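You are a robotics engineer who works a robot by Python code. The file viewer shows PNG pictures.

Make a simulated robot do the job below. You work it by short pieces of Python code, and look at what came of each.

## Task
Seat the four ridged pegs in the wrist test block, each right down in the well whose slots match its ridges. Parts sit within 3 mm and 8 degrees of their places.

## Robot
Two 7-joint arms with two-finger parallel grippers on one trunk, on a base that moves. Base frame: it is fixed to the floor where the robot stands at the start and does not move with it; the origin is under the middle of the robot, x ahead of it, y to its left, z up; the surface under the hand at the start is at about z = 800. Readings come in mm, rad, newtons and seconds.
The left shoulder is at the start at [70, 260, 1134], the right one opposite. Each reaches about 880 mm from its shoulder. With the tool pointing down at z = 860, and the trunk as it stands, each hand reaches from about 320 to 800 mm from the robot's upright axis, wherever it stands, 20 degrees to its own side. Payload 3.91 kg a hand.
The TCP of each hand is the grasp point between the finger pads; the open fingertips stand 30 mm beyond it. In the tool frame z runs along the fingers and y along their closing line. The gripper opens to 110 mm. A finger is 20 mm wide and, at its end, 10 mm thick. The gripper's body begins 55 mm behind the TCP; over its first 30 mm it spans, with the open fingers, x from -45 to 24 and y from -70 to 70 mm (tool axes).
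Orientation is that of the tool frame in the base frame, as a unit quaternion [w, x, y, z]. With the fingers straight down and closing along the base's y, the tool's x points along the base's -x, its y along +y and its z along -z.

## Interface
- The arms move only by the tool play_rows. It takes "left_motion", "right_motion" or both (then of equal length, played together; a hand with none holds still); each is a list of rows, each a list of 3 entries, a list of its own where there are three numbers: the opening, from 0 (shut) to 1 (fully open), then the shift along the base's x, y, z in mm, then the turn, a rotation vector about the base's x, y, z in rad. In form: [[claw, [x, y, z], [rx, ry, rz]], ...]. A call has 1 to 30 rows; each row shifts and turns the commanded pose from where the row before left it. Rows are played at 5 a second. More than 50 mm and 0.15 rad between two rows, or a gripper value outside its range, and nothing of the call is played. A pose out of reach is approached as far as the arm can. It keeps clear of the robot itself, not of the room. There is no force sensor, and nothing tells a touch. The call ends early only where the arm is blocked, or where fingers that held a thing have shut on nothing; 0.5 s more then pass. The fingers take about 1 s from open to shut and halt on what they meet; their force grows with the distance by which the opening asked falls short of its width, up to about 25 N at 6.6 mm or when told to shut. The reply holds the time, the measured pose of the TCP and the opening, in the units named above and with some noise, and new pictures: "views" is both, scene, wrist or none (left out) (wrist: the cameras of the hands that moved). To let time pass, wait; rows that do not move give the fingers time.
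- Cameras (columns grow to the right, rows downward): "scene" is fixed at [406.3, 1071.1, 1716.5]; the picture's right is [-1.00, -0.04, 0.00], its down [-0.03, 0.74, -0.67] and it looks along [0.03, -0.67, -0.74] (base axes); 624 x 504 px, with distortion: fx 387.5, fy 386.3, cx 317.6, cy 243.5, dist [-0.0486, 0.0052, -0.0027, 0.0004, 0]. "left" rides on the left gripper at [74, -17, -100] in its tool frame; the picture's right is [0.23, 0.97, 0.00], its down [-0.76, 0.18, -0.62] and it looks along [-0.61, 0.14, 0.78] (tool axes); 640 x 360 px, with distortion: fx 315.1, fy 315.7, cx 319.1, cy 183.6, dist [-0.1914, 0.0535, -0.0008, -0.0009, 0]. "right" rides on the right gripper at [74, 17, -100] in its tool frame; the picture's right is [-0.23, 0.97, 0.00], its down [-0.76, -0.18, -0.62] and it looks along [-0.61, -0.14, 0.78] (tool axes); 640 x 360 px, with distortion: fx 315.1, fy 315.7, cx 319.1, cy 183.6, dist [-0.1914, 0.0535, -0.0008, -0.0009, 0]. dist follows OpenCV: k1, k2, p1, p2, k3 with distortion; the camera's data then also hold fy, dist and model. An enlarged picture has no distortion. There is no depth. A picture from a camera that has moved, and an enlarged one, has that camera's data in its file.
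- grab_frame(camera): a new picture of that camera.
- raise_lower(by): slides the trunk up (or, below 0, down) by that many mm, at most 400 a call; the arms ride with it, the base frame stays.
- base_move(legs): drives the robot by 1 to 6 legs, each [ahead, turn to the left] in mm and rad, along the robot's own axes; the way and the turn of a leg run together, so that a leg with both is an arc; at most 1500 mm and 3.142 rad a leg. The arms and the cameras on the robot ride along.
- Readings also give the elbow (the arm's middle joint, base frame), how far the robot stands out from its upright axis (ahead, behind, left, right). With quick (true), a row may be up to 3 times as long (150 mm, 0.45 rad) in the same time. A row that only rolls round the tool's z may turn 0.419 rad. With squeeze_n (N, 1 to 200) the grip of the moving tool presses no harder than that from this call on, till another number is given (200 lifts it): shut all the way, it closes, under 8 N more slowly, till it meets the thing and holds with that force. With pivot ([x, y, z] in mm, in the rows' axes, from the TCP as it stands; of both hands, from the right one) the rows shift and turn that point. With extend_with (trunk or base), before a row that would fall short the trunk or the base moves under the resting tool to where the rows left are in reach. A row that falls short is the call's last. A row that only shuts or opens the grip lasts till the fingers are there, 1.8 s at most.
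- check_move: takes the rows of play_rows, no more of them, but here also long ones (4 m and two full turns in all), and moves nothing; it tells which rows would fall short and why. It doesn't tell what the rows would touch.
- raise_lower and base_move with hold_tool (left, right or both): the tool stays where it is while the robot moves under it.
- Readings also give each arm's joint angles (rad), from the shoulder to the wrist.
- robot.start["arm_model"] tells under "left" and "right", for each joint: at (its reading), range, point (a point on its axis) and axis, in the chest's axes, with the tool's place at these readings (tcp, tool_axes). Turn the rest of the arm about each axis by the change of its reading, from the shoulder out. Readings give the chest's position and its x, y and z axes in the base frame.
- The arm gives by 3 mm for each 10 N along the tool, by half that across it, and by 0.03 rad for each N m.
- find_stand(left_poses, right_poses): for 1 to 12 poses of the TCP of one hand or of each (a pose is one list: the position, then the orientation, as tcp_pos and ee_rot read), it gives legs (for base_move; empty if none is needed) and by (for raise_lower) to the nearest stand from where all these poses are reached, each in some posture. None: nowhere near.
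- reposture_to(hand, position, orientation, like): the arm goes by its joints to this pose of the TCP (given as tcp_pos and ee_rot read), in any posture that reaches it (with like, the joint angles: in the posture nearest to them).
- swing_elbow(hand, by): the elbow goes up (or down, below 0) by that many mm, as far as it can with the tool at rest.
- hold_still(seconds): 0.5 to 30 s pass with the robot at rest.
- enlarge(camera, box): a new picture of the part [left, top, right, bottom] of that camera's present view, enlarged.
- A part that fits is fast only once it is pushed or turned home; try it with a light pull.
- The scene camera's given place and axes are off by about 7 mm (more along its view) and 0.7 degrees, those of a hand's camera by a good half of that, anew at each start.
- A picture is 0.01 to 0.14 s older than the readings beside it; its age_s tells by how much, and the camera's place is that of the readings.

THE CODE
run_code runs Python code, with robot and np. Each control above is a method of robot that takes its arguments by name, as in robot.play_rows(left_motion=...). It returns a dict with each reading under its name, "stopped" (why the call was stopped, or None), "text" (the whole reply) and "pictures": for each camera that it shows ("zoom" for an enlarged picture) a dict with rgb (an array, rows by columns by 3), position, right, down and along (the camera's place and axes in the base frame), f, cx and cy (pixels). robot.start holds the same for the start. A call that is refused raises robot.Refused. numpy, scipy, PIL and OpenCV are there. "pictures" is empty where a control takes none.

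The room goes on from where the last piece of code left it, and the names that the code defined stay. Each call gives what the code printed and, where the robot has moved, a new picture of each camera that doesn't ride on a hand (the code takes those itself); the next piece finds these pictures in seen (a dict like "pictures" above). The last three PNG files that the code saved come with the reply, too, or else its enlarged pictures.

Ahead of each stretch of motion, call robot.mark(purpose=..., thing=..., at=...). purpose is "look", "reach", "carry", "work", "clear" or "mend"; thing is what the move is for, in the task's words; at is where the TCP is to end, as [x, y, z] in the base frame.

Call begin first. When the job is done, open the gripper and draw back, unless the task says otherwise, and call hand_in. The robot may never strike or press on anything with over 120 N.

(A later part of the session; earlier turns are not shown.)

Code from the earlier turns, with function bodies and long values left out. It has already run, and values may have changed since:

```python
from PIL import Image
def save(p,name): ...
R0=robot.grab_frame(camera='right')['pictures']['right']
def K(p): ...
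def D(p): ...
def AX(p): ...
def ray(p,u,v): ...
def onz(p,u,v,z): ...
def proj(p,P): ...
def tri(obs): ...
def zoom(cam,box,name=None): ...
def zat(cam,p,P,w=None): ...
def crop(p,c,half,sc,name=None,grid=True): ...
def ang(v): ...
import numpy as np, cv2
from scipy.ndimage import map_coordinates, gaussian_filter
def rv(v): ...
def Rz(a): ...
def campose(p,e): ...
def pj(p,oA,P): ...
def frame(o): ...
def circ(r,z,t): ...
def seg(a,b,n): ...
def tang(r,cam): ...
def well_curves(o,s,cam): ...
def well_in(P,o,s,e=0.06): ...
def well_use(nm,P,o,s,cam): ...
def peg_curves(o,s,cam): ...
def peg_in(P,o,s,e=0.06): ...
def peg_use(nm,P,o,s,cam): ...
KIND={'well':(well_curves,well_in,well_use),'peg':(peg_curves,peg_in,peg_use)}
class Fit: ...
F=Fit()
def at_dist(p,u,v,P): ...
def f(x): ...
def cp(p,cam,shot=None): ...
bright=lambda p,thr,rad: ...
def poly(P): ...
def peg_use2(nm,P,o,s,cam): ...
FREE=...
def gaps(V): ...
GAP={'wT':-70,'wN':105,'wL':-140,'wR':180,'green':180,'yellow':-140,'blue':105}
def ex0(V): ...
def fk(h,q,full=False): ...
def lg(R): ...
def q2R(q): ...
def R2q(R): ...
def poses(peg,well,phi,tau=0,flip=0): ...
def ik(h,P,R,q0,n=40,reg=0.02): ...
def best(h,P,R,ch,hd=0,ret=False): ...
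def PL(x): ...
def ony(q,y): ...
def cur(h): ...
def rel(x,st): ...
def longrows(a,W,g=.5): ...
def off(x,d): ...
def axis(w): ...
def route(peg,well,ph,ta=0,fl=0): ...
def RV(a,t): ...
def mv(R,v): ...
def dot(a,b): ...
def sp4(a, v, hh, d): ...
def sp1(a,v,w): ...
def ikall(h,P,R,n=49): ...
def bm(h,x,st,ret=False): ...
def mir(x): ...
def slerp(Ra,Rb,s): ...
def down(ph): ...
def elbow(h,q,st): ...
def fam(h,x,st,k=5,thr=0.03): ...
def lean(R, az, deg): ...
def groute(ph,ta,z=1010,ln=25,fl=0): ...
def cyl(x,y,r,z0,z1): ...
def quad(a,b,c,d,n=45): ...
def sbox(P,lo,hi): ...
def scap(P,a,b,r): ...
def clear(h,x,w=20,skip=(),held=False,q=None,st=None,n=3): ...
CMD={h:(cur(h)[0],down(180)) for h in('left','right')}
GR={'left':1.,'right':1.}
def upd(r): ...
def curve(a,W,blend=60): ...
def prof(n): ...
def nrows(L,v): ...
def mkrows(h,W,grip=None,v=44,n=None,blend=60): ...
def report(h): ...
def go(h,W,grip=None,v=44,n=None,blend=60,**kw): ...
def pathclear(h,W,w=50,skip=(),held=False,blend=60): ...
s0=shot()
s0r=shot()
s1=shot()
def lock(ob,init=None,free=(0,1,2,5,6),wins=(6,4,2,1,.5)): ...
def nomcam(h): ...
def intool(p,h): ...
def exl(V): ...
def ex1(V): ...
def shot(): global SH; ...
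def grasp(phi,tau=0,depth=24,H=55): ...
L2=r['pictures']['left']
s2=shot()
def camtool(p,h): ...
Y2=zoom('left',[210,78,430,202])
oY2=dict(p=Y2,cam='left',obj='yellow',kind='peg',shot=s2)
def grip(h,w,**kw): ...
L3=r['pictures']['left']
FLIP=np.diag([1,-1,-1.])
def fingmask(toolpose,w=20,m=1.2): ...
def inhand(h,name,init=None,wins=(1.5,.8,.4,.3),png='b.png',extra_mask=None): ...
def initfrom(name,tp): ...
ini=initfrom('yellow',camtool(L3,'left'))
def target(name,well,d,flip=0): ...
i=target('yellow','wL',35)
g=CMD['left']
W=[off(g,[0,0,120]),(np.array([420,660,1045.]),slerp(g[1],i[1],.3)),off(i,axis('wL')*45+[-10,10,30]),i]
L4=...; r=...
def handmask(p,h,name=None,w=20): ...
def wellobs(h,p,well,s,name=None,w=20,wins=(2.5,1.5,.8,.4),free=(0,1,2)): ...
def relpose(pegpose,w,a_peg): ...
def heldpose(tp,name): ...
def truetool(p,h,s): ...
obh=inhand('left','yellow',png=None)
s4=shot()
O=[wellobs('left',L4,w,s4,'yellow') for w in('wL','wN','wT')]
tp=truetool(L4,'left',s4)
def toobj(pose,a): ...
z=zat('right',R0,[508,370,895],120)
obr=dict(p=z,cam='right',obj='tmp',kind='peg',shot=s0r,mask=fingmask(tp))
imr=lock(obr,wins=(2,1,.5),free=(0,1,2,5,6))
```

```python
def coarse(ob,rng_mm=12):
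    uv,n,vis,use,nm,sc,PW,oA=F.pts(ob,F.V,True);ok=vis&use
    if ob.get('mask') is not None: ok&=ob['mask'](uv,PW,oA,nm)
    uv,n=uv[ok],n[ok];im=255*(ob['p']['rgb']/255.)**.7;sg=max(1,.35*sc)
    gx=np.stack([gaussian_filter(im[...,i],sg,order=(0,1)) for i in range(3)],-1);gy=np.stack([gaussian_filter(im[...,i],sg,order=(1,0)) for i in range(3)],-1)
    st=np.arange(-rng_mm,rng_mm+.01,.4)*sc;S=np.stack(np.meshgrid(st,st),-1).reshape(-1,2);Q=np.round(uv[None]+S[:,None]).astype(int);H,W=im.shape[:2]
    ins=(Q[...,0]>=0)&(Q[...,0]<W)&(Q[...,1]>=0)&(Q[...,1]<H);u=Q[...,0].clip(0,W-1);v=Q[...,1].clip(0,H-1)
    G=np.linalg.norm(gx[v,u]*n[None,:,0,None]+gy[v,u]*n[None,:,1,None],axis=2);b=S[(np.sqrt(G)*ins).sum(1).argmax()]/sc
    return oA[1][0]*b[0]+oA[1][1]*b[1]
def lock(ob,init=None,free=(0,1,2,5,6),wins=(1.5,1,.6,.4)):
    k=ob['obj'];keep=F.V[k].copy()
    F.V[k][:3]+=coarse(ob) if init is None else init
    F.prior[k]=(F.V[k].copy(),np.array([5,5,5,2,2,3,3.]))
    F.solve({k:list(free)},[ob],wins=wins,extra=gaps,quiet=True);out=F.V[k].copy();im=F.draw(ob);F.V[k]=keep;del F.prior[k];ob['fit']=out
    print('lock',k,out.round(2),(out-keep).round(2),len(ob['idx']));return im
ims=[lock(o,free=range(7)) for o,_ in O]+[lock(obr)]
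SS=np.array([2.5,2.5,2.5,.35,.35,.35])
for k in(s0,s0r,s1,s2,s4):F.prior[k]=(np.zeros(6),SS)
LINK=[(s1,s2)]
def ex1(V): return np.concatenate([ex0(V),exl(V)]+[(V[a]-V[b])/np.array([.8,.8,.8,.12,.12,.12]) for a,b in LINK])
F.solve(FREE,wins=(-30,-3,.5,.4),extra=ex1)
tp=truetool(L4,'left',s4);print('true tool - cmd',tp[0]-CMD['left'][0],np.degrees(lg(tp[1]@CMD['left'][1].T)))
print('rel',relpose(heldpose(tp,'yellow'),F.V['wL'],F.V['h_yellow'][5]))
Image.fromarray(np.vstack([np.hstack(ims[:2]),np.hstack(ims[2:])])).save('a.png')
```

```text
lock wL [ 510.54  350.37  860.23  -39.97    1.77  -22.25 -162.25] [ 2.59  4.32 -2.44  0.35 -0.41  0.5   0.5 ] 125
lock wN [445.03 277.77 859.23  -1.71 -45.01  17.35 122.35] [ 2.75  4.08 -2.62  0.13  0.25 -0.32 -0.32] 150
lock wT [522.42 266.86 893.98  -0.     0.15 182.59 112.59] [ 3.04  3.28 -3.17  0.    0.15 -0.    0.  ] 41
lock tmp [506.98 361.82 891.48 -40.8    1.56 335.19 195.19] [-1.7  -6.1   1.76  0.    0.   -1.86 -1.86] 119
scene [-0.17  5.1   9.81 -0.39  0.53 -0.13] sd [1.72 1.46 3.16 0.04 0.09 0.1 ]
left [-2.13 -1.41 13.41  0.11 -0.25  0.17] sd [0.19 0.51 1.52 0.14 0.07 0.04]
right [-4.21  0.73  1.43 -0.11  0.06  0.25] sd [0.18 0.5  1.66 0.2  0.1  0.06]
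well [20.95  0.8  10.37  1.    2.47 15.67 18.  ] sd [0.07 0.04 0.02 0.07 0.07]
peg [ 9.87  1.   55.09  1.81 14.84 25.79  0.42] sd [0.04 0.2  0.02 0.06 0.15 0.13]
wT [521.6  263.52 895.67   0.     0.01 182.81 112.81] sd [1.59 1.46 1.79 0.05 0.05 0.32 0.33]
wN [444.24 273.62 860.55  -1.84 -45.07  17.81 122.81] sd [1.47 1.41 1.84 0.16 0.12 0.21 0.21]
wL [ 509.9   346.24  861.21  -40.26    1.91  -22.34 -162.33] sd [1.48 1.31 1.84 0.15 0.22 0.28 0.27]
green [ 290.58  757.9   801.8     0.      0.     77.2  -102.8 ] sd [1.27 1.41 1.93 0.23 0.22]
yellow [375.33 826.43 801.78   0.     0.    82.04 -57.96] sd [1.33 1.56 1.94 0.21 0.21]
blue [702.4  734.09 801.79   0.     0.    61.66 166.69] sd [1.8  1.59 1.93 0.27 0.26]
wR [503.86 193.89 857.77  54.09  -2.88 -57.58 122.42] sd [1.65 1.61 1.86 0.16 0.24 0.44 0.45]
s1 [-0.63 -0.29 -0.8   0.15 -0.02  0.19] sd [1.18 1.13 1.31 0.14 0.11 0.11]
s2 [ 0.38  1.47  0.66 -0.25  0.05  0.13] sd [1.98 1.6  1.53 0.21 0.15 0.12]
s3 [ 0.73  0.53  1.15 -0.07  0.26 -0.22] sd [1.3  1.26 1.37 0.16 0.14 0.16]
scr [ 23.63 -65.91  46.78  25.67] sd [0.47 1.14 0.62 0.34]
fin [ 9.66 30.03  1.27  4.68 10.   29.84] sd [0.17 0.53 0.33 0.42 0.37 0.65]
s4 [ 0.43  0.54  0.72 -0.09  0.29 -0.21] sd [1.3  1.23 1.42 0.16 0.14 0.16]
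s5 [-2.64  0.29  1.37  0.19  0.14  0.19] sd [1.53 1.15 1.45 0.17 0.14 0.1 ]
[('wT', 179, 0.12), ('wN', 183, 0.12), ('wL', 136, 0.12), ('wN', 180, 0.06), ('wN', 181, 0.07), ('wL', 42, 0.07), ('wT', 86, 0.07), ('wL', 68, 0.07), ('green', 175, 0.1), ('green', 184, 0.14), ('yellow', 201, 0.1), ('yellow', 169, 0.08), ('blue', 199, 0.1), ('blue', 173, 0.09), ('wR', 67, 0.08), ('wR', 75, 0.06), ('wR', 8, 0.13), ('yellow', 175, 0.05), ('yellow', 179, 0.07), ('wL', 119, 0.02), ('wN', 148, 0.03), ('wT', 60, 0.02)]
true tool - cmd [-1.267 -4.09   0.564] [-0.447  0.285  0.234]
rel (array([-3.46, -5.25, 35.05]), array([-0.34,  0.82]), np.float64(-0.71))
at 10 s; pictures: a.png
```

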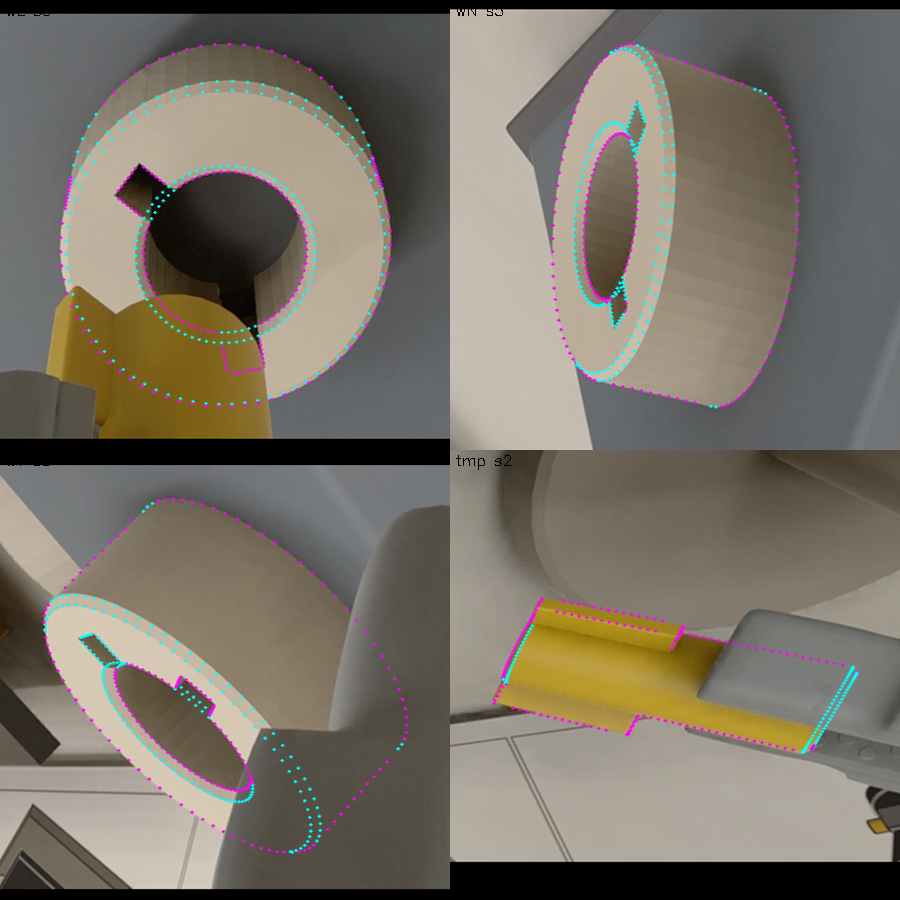

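```python
def setheld(name,tp,o):
    c,R=frame(o);Rr=tp[1]@FLIP;F.V['h_'+name]=toobj((Rr.T@(c-tp[0]),Rr.T@R),o[5:])
pre=initfrom('yellow',truetool(L2,'left',s2));print('pre-grasp',pre)
zl=zoom('left',[210,78,430,202]);F.V['tmp']=toobj(heldpose(tp,'yellow'),F.V['h_yellow'][5:])
obl=dict(p=zl,cam='left',obj='tmp',kind='peg',shot=s4,mask=fingmask(tp));obr['mask']=fingmask(tp)
zl2=zoom('left',[262,76,369,136]);obl2=dict(obl,p=zl2)
F.solve({'tmp':None},[obl,obl2,obr],wins=(1,.5,.3),extra=gaps);setheld('yellow',tp,F.V['tmp']);print(F.V['h_yellow'])
print('rel',relpose(heldpose(tp,'yellow'),F.V['wL'],F.V['h_yellow'][5]))
F.show([obl,obr],'a.png',700);save(zl2,'b.png');crop(obr['p'],pj(obr['p'],F.cam(obr,F.V),F.V['tmp'][None,:3])[0]+[40,0],90,4,'c.png');
```

```text
pre-grasp [ -2.231  -0.017 -61.634   0.      0.    204.553  64.547]
tmp [507.89 364.83 891.49 -41.43   0.4  336.66 196.66] sd [0.04 0.09 0.07 0.07 0.1  0.24 0.22]
[('tmp', 110, 0.06), ('tmp', 72, 0.04), ('tmp', 9, 0.21)]
[ -0.981   0.516 -58.698  -0.995   1.787 203.612  63.612]
rel (array([-3.14, -5.36, 35.04]), array([-1.38,  1.16]), np.float64(-1.52))
at 10 s; pictures: a.png, b.png, c.png
```

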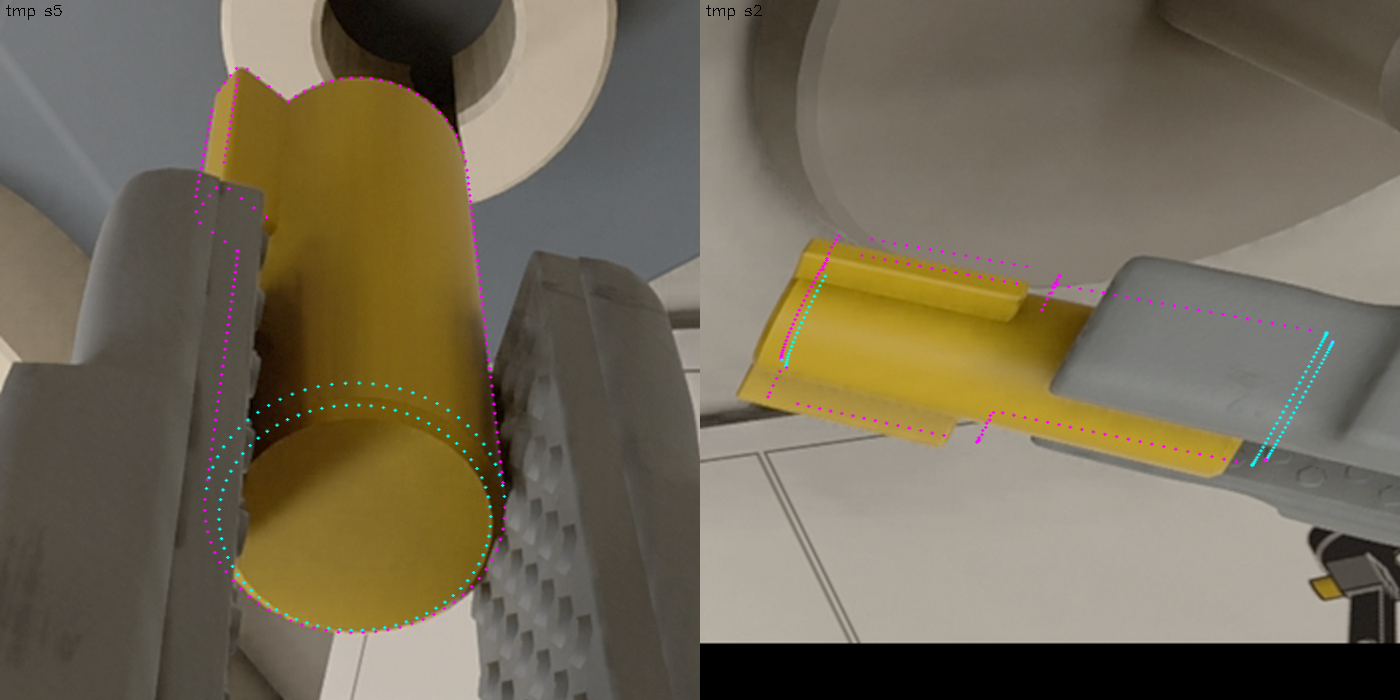

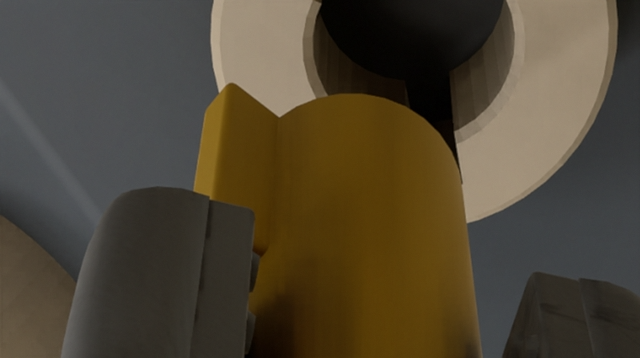

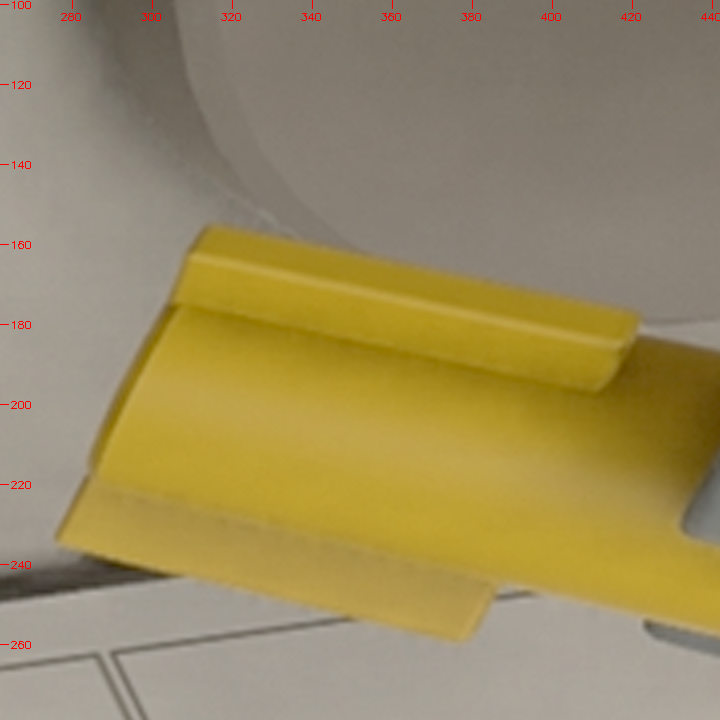

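```python
_wu=well_use
ALLE=[False]
def peg_use3(nm,P,o,s,cam):
    ok=peg_use2(nm,P,o,s,cam)
    if ALLE[0] and nm in('fo','so') and np.linalg.norm(cam)<300: ok[:]=True
    return ok
def well_use3(nm,P,o,s,cam):
    ok=_wu(nm,P,o,s,cam)
    if ALLE[0] and nm in('fo','so') and np.linalg.norm(cam)<300: ok[:]=True
    if ALLE[0] and nm=='fi' and np.linalg.norm(cam)<300: ok|=_wu('si',P,o,s,cam)
    return ok
KIND['peg']=(peg_curves,peg_in,peg_use3);KIND['well']=(well_curves,well_in,well_use3)
_search=Fit.search
def search2(s,ob,win):
    ALLE[0]=win<=.45;_search(s,ob,win)
Fit.search=search2
FREE['peg']=None;FREE['well']=None
F.solve(FREE,wins=(.4,.3),extra=ex1,quiet=True)
tp=truetool(L4,'left',s4);F.V['h_yellow']=initfrom('yellow',truetool(L2,'left',s2));print('pre',F.V['h_yellow'])
F.V['tmp']=toobj(heldpose(tp,'yellow'),F.V['h_yellow'][5:])
for o in(obl,obl2,obr):o['mask']=fingmask(tp)
lock(obl,np.zeros(3),range(7));lock(obl2,np.zeros(3));lock(obr)
F.V['y4']=F.V['tmp'].copy();GAP['y4']=-140;FREE['y4']=None
for o in(obl,obl2,obr):o['obj']='y4';F.obs.append(o)
F.solve(FREE,wins=(-10,-2,.4,.3),extra=ex1,quiet=True)
for k in('left','right','peg','well','wL','y4',s4,s0r):print(k,F.V[k].round(2))
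tp=truetool(L4,'left',s4);print('pre',initfrom('yellow',truetool(L2,'left',s2)));setheld('yellow',tp,F.V['y4']);print('now',F.V['h_yellow'])
print('rel',relpose(heldpose(tp,'yellow'),F.V['wL'],F.V['h_yellow'][5]))
F.show([obl,obr],'a.png',700)
```

```text
pre [ -2.246  -0.018 -61.616   0.      0.    204.42   64.41 ]
lock tmp [508.41 363.3  890.03 -40.73   2.06 337.29 197.29] [-0.6   0.5   0.35 -0.06 -0.46  0.56  0.57] 145
lock tmp [508.41 363.51 890.19 -40.66   2.52 337.73 197.73] [-0.6   0.7   0.51  0.    0.    1.    1.01] 72
lock tmp [508.92 362.56 889.59 -40.66   2.52 335.24 195.24] [-0.1  -0.25 -0.09  0.    0.   -1.49 -1.48] 115
left [-2.13 -1.48 13.44  0.13 -0.25  0.18]
right [-4.22  0.64  1.46 -0.06  0.05  0.24]
peg [ 9.89  0.98 55.    1.76 14.92 25.84  0.09]
well [21.    1.04 10.37  1.03  2.47 15.66 18.01]
wL [ 510.12  346.46  861.09  -40.2     1.75  -22.23 -162.23]
y4 [508.91 362.72 889.5  -40.55   2.36 337.73 197.73]
s5 [-2.52  0.78  1.33  0.06  0.07  0.18]
s2 [ 0.24  0.62  1.02 -0.19  0.01  0.1 ]
pre [ -2.335  -0.035 -61.744   0.      0.    204.37   64.372]
now [ -2.011   0.185 -61.729  -0.245   0.064 205.338  65.339]
rel (array([-2.18, -5.91, 32.14]), array([0.56, 0.35]), np.float64(0.17))
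at 10 s; pictures: a.png
```

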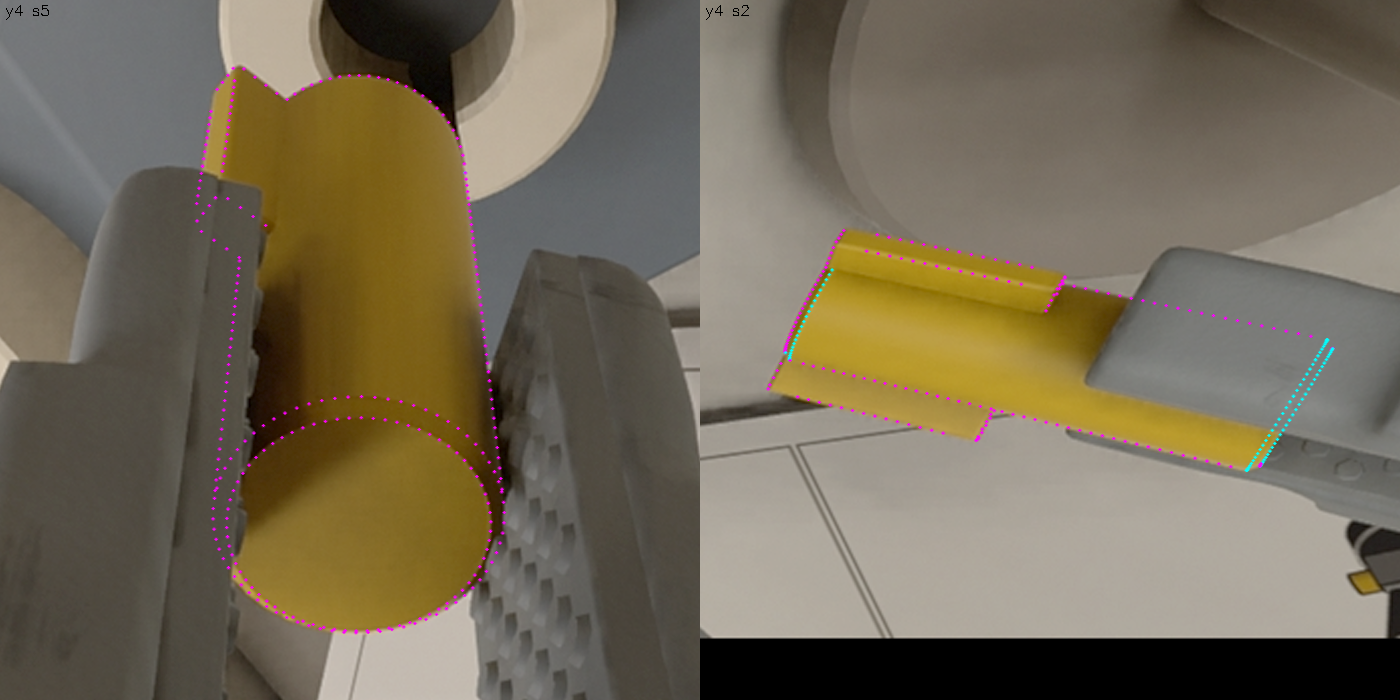

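```python
def corrected(h,tp,tg): return CMD[h][0]+tg[0]-tp[0],tg[1]@tp[1].T@CMD[h][1]
def measure(h,name,well,p,sprev,others=(),flip=0,png='a.png'):
    s=shot();del FREE[s];F.V[s]=F.V[sprev].copy();F.prior[s]=(F.V[sprev].copy(),np.array([3,3,3,.15,.15,.15]))
    O=[wellobs(h,p,w,s,name,wins=(1.5,.8,.5))[0] for w in (well,)+tuple(others)]
    F.solve({s:None},O,wins=(-5,.5,.3),quiet=True);tp=truetool(p,h,s)
    old=F.V['h_'+name].copy();k='h_'+name;F.prior[k]=(old,np.array([.3,.3,.5,.3,.3,.5,.5]));oh=inhand(h,name,wins=(.4,.3),png=None);del F.prior[k]
    print('in-hand change',(F.V[k]-old).round(2),'npts',[len(o['idx']) for o in O])
    print('REL foot',*relpose(heldpose(tp,name),F.V[well],F.V[k][5]),' true-cmd',(tp[0]-CMD[h][0]).round(2))
    F.show(O[:2]+[oh],png,480);return tp,s
r=go('left',[corrected('left',tp,target('yellow','wL',3))],v=12,views='wrist');L5=r['pictures']['left']
tp,s5=measure('left','yellow','wL',L5,s4,('wN','wT'))
def sidecheck(cam,P0,s,name,tp,well,png='b.png'):
    hp=heldpose(tp,name);F.V['tmp']=toobj(hp,F.V['h_'+name][5:]);GAP['tmp']=GAP[name]
    z=zat(cam,cp(P0,cam,s),hp[0]+hp[1][:,2]*12,110);z.update({k:P0[k] for k in('position','right','down','along')})
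    ob=dict(p=z,cam=cam,obj='tmp',kind='peg',shot=s,mask=fingmask(tp));im0=F.draw(ob,500);oA=F.cam(ob,F.V)
    k=F.V['tmp'].copy();F.prior['tmp']=(k,np.array([.4,.4,.4,.3,.3,1,1]));F.solve({'tmp':[0,1,2,5,6]},[ob],wins=(1,.5),extra=gaps,quiet=True);del F.prior['tmp']
    print('side view REL',*relpose(frame(F.V['tmp']),F.V[well],F.V['tmp'][5]),len(ob['idx']))
    Image.fromarray(np.hstack([im0,F.draw(dict(p=z,cam=cam,obj=well,kind='well',shot=s),500)])).save(png)
sidecheck('right',R0,s0r,'yellow',tp,'wL')
```

```text
left t 11.0 tcp [511.1 392.6 908.2] err [-0.83 -0.86 -0.58] [-0.04 -0.1  -0.2 ] grip 18.5 q [-0.977, 2.196, 0.44, 1.614, -0.407, 0.862, 1.611] chest [1.1, -0.0, 1135.1] stopped None
lock wL [ 508.3   345.95  861.86  -40.2     1.75  -22.23 -162.23] [-1.81 -0.52  0.77  0.    0.    0.    0.  ] 65
lock wN [442.46 273.37 861.08  -1.94 -44.87  17.72 122.74] [-1.93 -0.39  0.7   0.    0.    0.    0.  ] 94
lock wT [519.67 264.19 896.58  -0.02   0.   182.72 112.72] [-2.19  0.6   1.15  0.    0.    0.    0.  ] 37
h_yellow [ -1.94   0.27 -61.61  -0.18   0.1  205.09  65.08] sd [0.08 0.04 0.17 0.06 0.08 0.27 0.27]
[('h_yellow', 153, 0.06)]
in-hand change [ 0.07  0.09  0.12  0.07  0.03 -0.24 -0.26] npts [92, 164, 61]
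REL foot [0.41 0.9  3.13] [-0.   -0.11] -0.59  true-cmd [-0.51 -3.34  0.16]
side view REL [0.7  0.84 3.07] [-0.   -0.11] -1.29 112
at 11 s; pictures: scene, a.png, b.png
```

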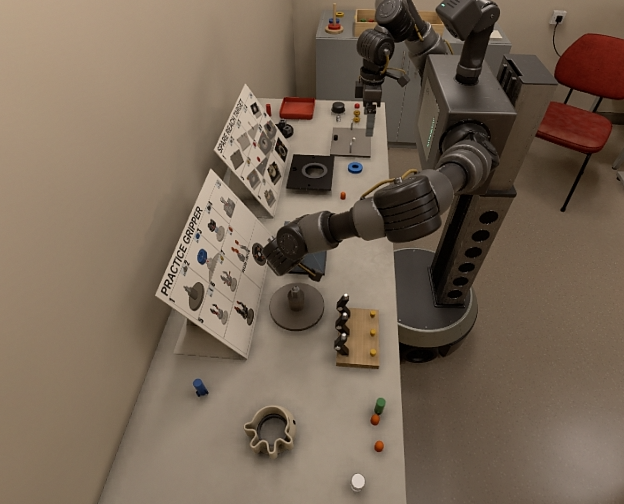

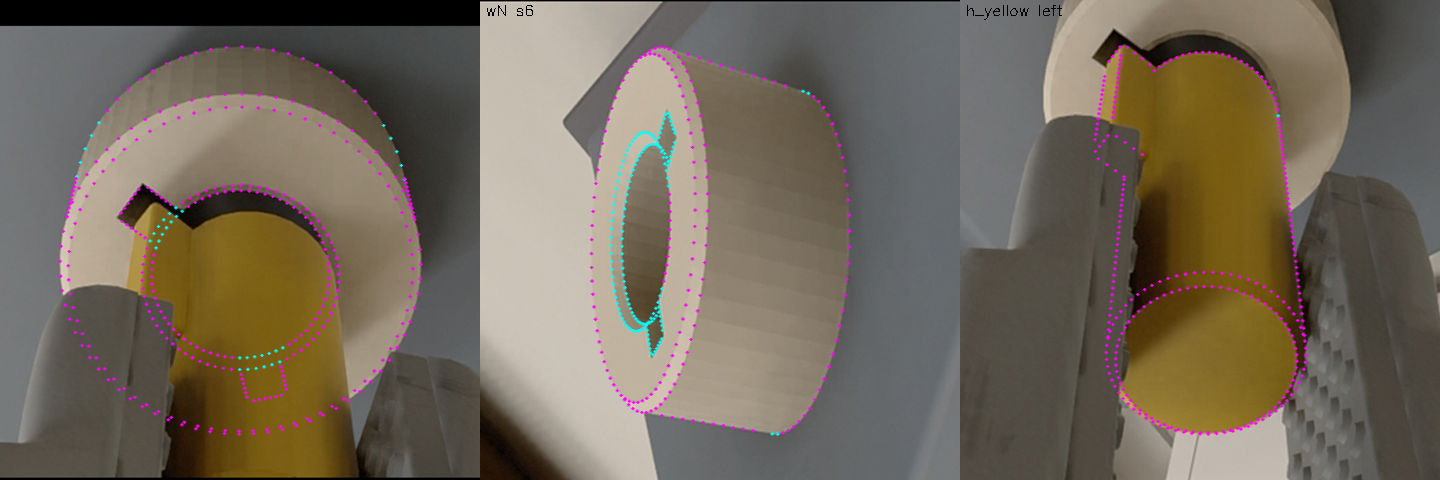

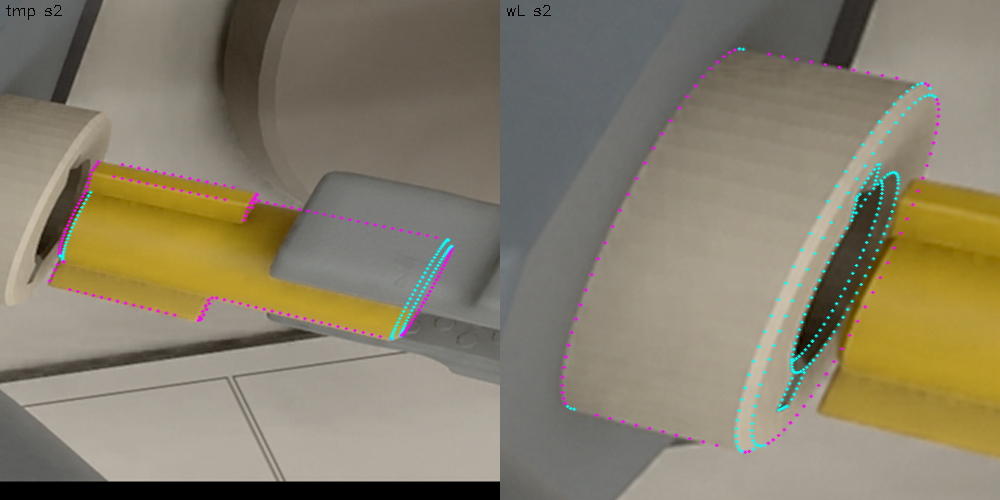

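```python
robot.mark(purpose='work',thing='yellow ridged peg',at=corrected('left',tp,target('yellow','wL',-18))[0].tolist())
r=go('left',[corrected('left',tp,target('yellow','wL',2)),corrected('left',tp,target('yellow','wL',-4))],v=2.5,blend=.5,views='wrist');L6=r['pictures']['left']
tp,s6=measure('left','yellow','wL',L6,s5,('wN','wT'))
sidecheck('right',R0,s0r,'yellow',tp,'wL')
```

```text
left t 12.6 tcp [510.  387.9 903.6] err [-1.32 -0.36 -0.26] [ 0.13 -0.04 -0.05] grip 18.5 q [-0.993, 2.196, 0.45, 1.621, -0.401, 0.848, 1.628] chest [1.1, -0.1, 1135.1] stopped None
lock wL [ 511.72  346.38  861.51  -40.2     1.75  -22.23 -162.23] [ 1.6  -0.09  0.42  0.    0.    0.    0.  ] 41
lock wN [446.02 273.49 860.52  -1.94 -44.87  17.72 122.74] [ 1.63 -0.28  0.14  0.    0.    0.    0.  ] 90
lock wT [523.56 263.11 895.6   -0.02   0.   182.72 112.72] [ 1.69 -0.48  0.17  0.    0.    0.    0.  ] 34
h_yellow [ -1.79   0.32 -61.6   -0.12  -0.05 205.11  65.11] sd [0.11 0.05 0.17 0.07 0.1  0.29 0.28]
[('h_yellow', 143, 0.07)]
in-hand change [ 0.15  0.05  0.01  0.05 -0.14  0.01  0.02] npts [89, 150, 72]
REL foot [-0.02  0.71 -3.14] [ 0.15 -0.17] 0.12  true-cmd [-0.35 -2.39  0.47]
side view REL [ 0.32  0.61 -3.29] [ 0.15 -0.17] -0.5 111
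at 13 s; pictures: scene, a.png, b.png
```

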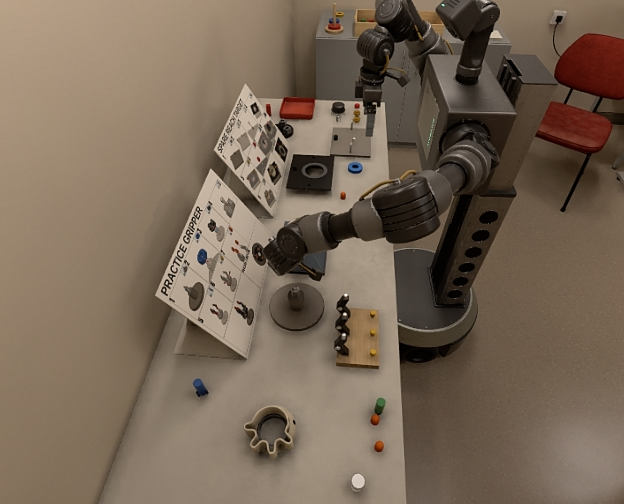

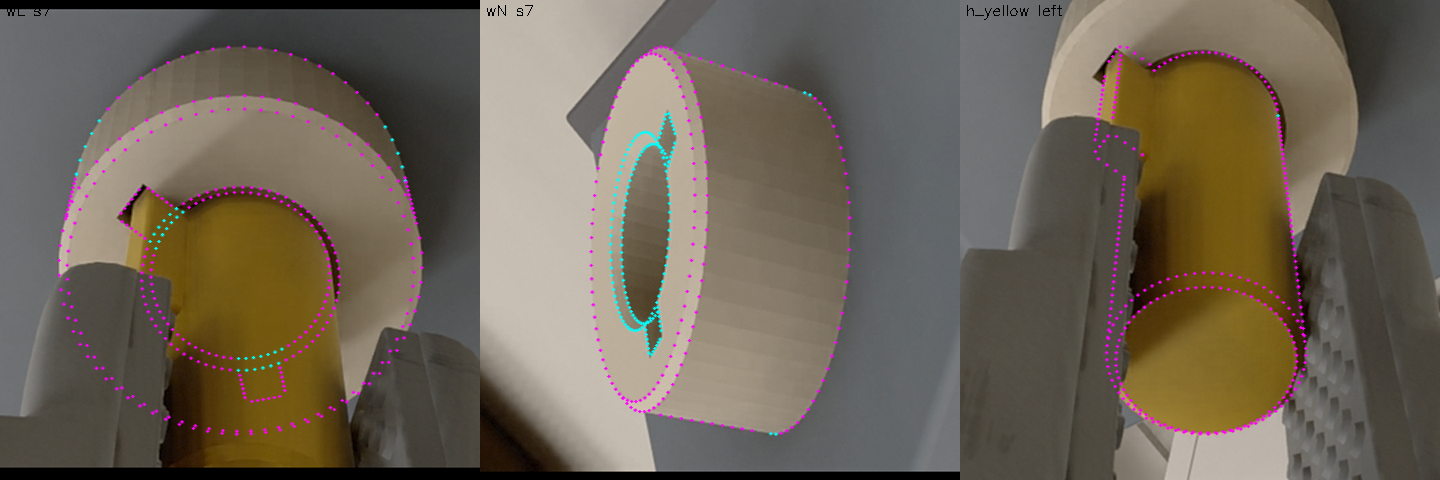

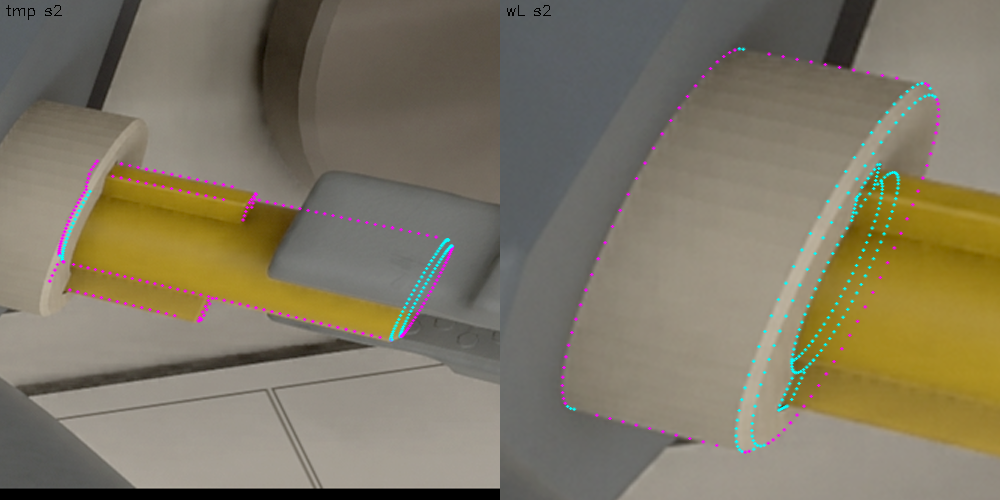

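```python
def above(well,tf=None):
    cw,Rw=frame(F.V[well])
    return lambda uv,PW,oA,nm: ((PW if tf is None else tf(PW))-cw)@Rw[:,2]>.7
def measure(h,name,well,p,sprev,others=(),png='a.png'):
    s=shot();del FREE[s];F.V[s]=F.V[sprev].copy();F.prior[s]=(F.V[sprev].copy(),np.array([3,3,3,.2,.2,.2]))
    O=[wellobs(h,p,w,s,name,wins=(1.5,.8,.5))[0] for w in (well,)+tuple(others)]
    F.solve({s:None},O,wins=(-5,.5,.3),quiet=True);tp=truetool(p,h,s)
    old=F.V['h_'+name].copy();k='h_'+name;F.prior[k]=(old,np.array([.3,.3,.5,.3,.3,.5,.5]));oh=inhand(h,name,wins=(.4,.3),png=None,extra_mask=above(well,lambda P:P@(tp[1]@FLIP).T+tp[0]));del F.prior[k]
    print('in-hand change',(F.V[k]-old).round(2),'npts',[len(o['idx']) for o in O])
    print('REL foot',*relpose(heldpose(tp,name),F.V[well],F.V[k][5]),' true-cmd',(tp[0]-CMD[h][0]).round(2))
    F.show(O[:2]+[oh],png,480);return tp,s
def sidecheck(cam,P0,s,name,tp,well,png='b.png'):
    hp=heldpose(tp,name);F.V['tmp']=toobj(hp,F.V['h_'+name][5:]);GAP['tmp']=GAP[name]
    z=zat(cam,cp(P0,cam,s),hp[0]+hp[1][:,2]*15,110);z.update({k:P0[k] for k in('position','right','down','along')})
    fm=fingmask(tp);am=above(well)
    ob=dict(p=z,cam=cam,obj='tmp',kind='peg',shot=s,mask=lambda *a:fm(*a)&am(*a));im0=F.draw(ob,500)
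    k=F.V['tmp'].copy();F.prior['tmp']=(k,np.array([.4,.4,.4,.3,.3,1,1]));F.solve({'tmp':[0,1,2,5,6]},[ob],wins=(1,.5),extra=gaps,quiet=True);del F.prior['tmp']
    print('side view REL',*relpose(frame(F.V['tmp']),F.V[well],F.V['tmp'][5]),len(ob['idx']))
    Image.fromarray(np.hstack([im0,F.draw(dict(p=z,cam=cam,obj=well,kind='well',shot=s),500)])).save(png)
r=go('left',[corrected('left',tp,target('yellow','wL',-20.5))],v=4.5,views='wrist');L7=r['pictures']['left']
tp,s7=measure('left','yellow','wL',L7,s6,('wN','wT'))
sidecheck('right',R0,s0r,'yellow',tp,'wL')
```

```text
left t 14.3 tcp [510.1 379.9 891.4] err [-0.59  3.25  0.46] [0.05 0.18 0.05] grip 18.5 q [-1.033, 2.203, 0.473, 1.63, -0.377, 0.82, 1.644] chest [-0.1, -0.5, 1134.5] stopped None
lock wL [ 509.42  346.2   860.21  -40.2     1.75  -22.23 -162.23] [-0.7  -0.27 -0.87  0.    0.    0.    0.  ] 33
lock wN [443.64 273.71 859.96  -1.94 -44.87  17.72 122.74] [-0.75 -0.06 -0.42  0.    0.    0.    0.  ] 87
lock wT [521.01 264.13 895.1   -0.02   0.   182.72 112.72] [-0.85  0.55 -0.33  0.    0.    0.    0.  ] 36
h_yellow [ -1.72   0.38 -61.35  -0.12   0.03 205.11  65.11] sd [0.22 0.12 0.21 0.12 0.17 0.36 0.36]
[('h_yellow', 93, 0.03)]
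in-hand change [ 0.07  0.06  0.25  0.    0.08  0.   -0.  ] npts [68, 150, 69]
REL foot [  0.34   0.16 -17.65] [0.12 0.2 ] 0.15  true-cmd [ 0.32 -0.49  2.25]
side view REL [  0.95  -0.28 -18.23] [0.12 0.2 ] 0.14 27
at 14 s; pictures: scene, a.png, b.png
```

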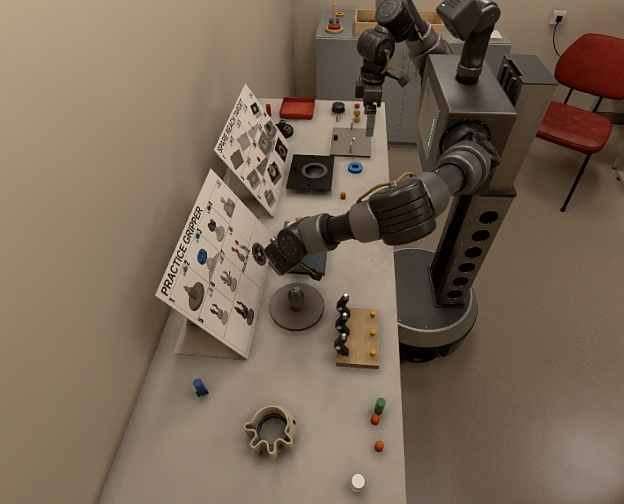

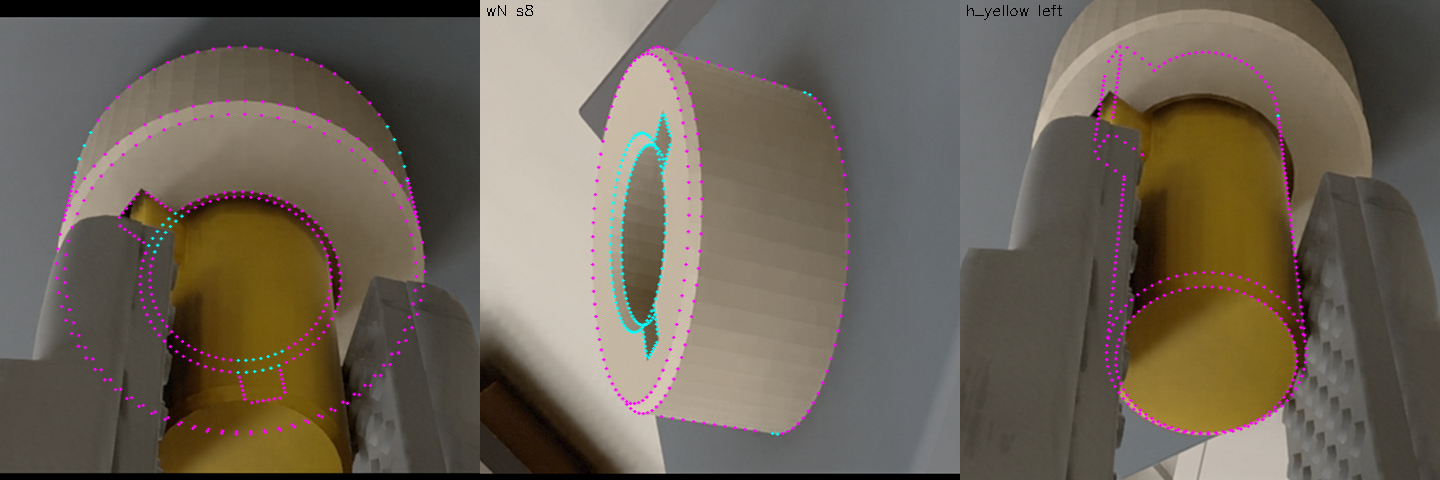

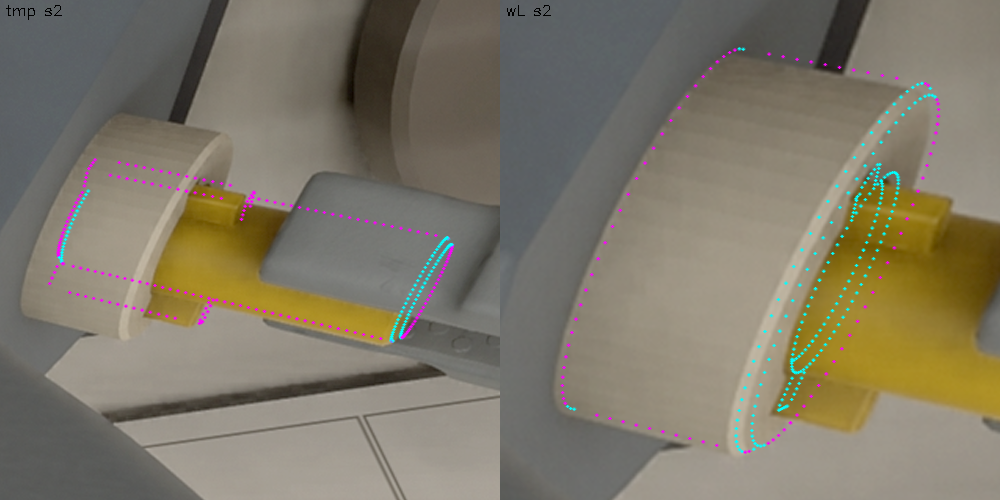

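```python
home=CMD['left']
r=go('left',[off(home,axis('wL')*5.2)],v=3,views='wrist');L8=r['pictures']['left']
tp,s8=measure('left','yellow','wL',L8,s7,('wN','wT'))
sidecheck('right',R0,s0r,'yellow',tp,'wL')
```

```text
left t 15.1 tcp [509.9 379.7 895.2] err [-0.94 -0.31  0.29] [-0.04  0.31 -0.05] grip 18.5 q [-1.023, 2.197, 0.466, 1.632, -0.382, 0.827, 1.639] chest [0.7, 0.3, 1134.5] stopped None
lock wL [ 510.34  347.9   860.65  -40.2     1.75  -22.23 -162.23] [ 0.23  1.44 -0.43  0.    0.    0.    0.  ] 33
lock wN [444.57 275.16 859.71  -1.94 -44.87  17.72 122.74] [ 0.18  1.39 -0.68  0.    0.    0.    0.  ] 86
lock wT [522.04 264.82 894.84  -0.02   0.   182.72 112.72] [ 0.17  1.23 -0.58  0.    0.    0.    0.  ] 36
h_yellow [ -1.69   0.35 -61.33  -0.14   0.03 205.03  65.03] sd [0.21 0.1  0.19 0.11 0.16 0.33 0.33]
[('h_yellow', 100, 0.06)]
in-hand change [ 0.03 -0.03  0.02 -0.03 -0.   -0.08 -0.08] npts [66, 150, 71]
REL foot [ -0.23  -0.14 -14.88] [0.15 0.27] 0.07  true-cmd [-0.26 -2.26  0.55]
side view REL [  0.12  -0.36 -15.24] [0.15 0.27] -0.1 62
at 15 s; pictures: scene, a.png, b.png
```

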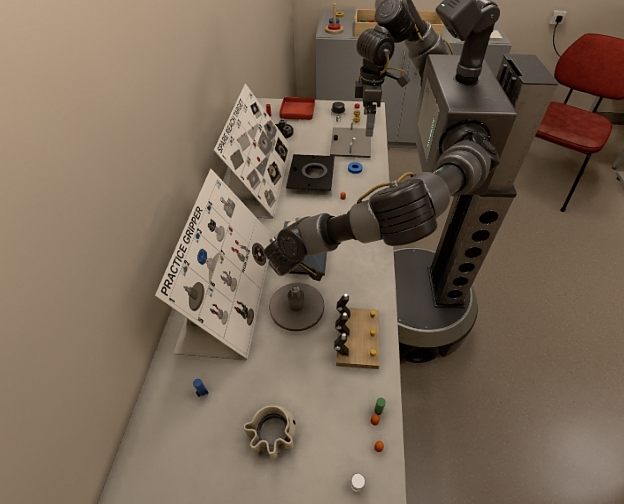

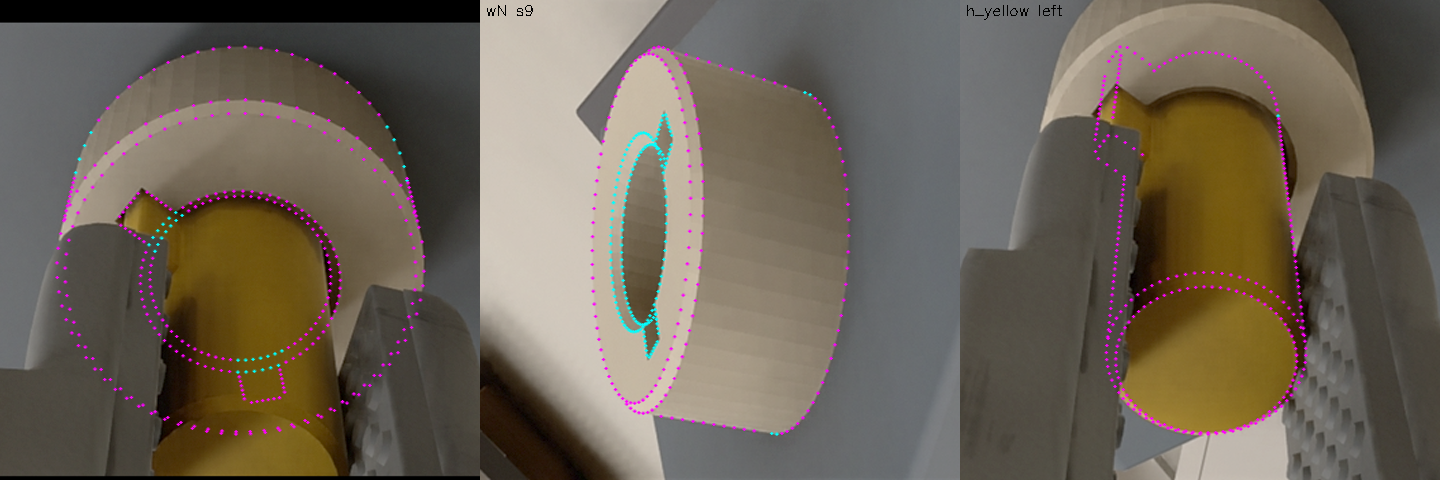

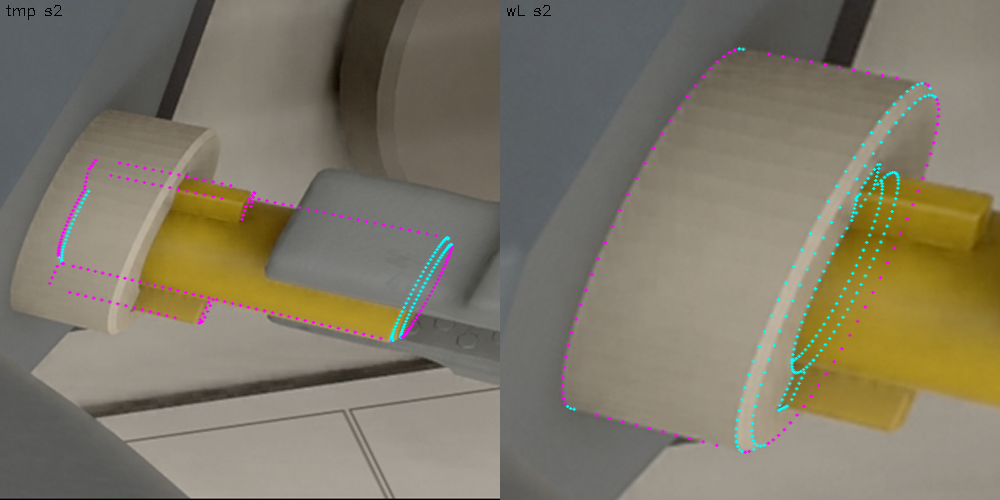

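```python
home=corrected('left',tp,target('yellow','wL',-18))
r=go('left',[off(home,-axis('wL')*6.5)],v=3,views='wrist');L9=r['pictures']['left']
tp9,s9=measure('left','yellow','wL',L9,s8,('wN','wT'))
```

```text
left t 16.5 tcp [510.1 378.  892.7] err [-0.54  4.31  5.03] [-0.2   0.06  0.  ] grip 18.5 q [-1.03, 2.201, 0.473, 1.637, -0.377, 0.81, 1.642] chest [-0.9, 1.3, 1135.3] stopped None
lock wL [ 509.63  344.81  860.95  -40.2     1.75  -22.23 -162.23] [-0.48 -1.65 -0.14  0.    0.    0.    0.  ] 32
lock wN [443.86 272.18 860.26  -1.94 -44.87  17.72 122.74] [-0.53 -1.58 -0.12  0.    0.    0.    0.  ] 87
lock wT [521.3  262.14 895.42  -0.02   0.   182.72 112.72] [-0.56 -1.44 -0.01  0.    0.    0.    0.  ] 38
h_yellow [ -1.62   0.4  -61.25  -0.09  -0.01 205.07  65.07] sd [0.22 0.12 0.21 0.12 0.16 0.35 0.35]
[('h_yellow', 95, 0.07)]
in-hand change [ 0.07  0.05  0.08  0.05 -0.04  0.04  0.05] npts [67, 149, 66]
REL foot [  0.08  -0.08 -17.55] [-0.16  0.09] -0.17  true-cmd [-0.14  2.17  5.79]
at 17 s; pictures: scene, a.png
```

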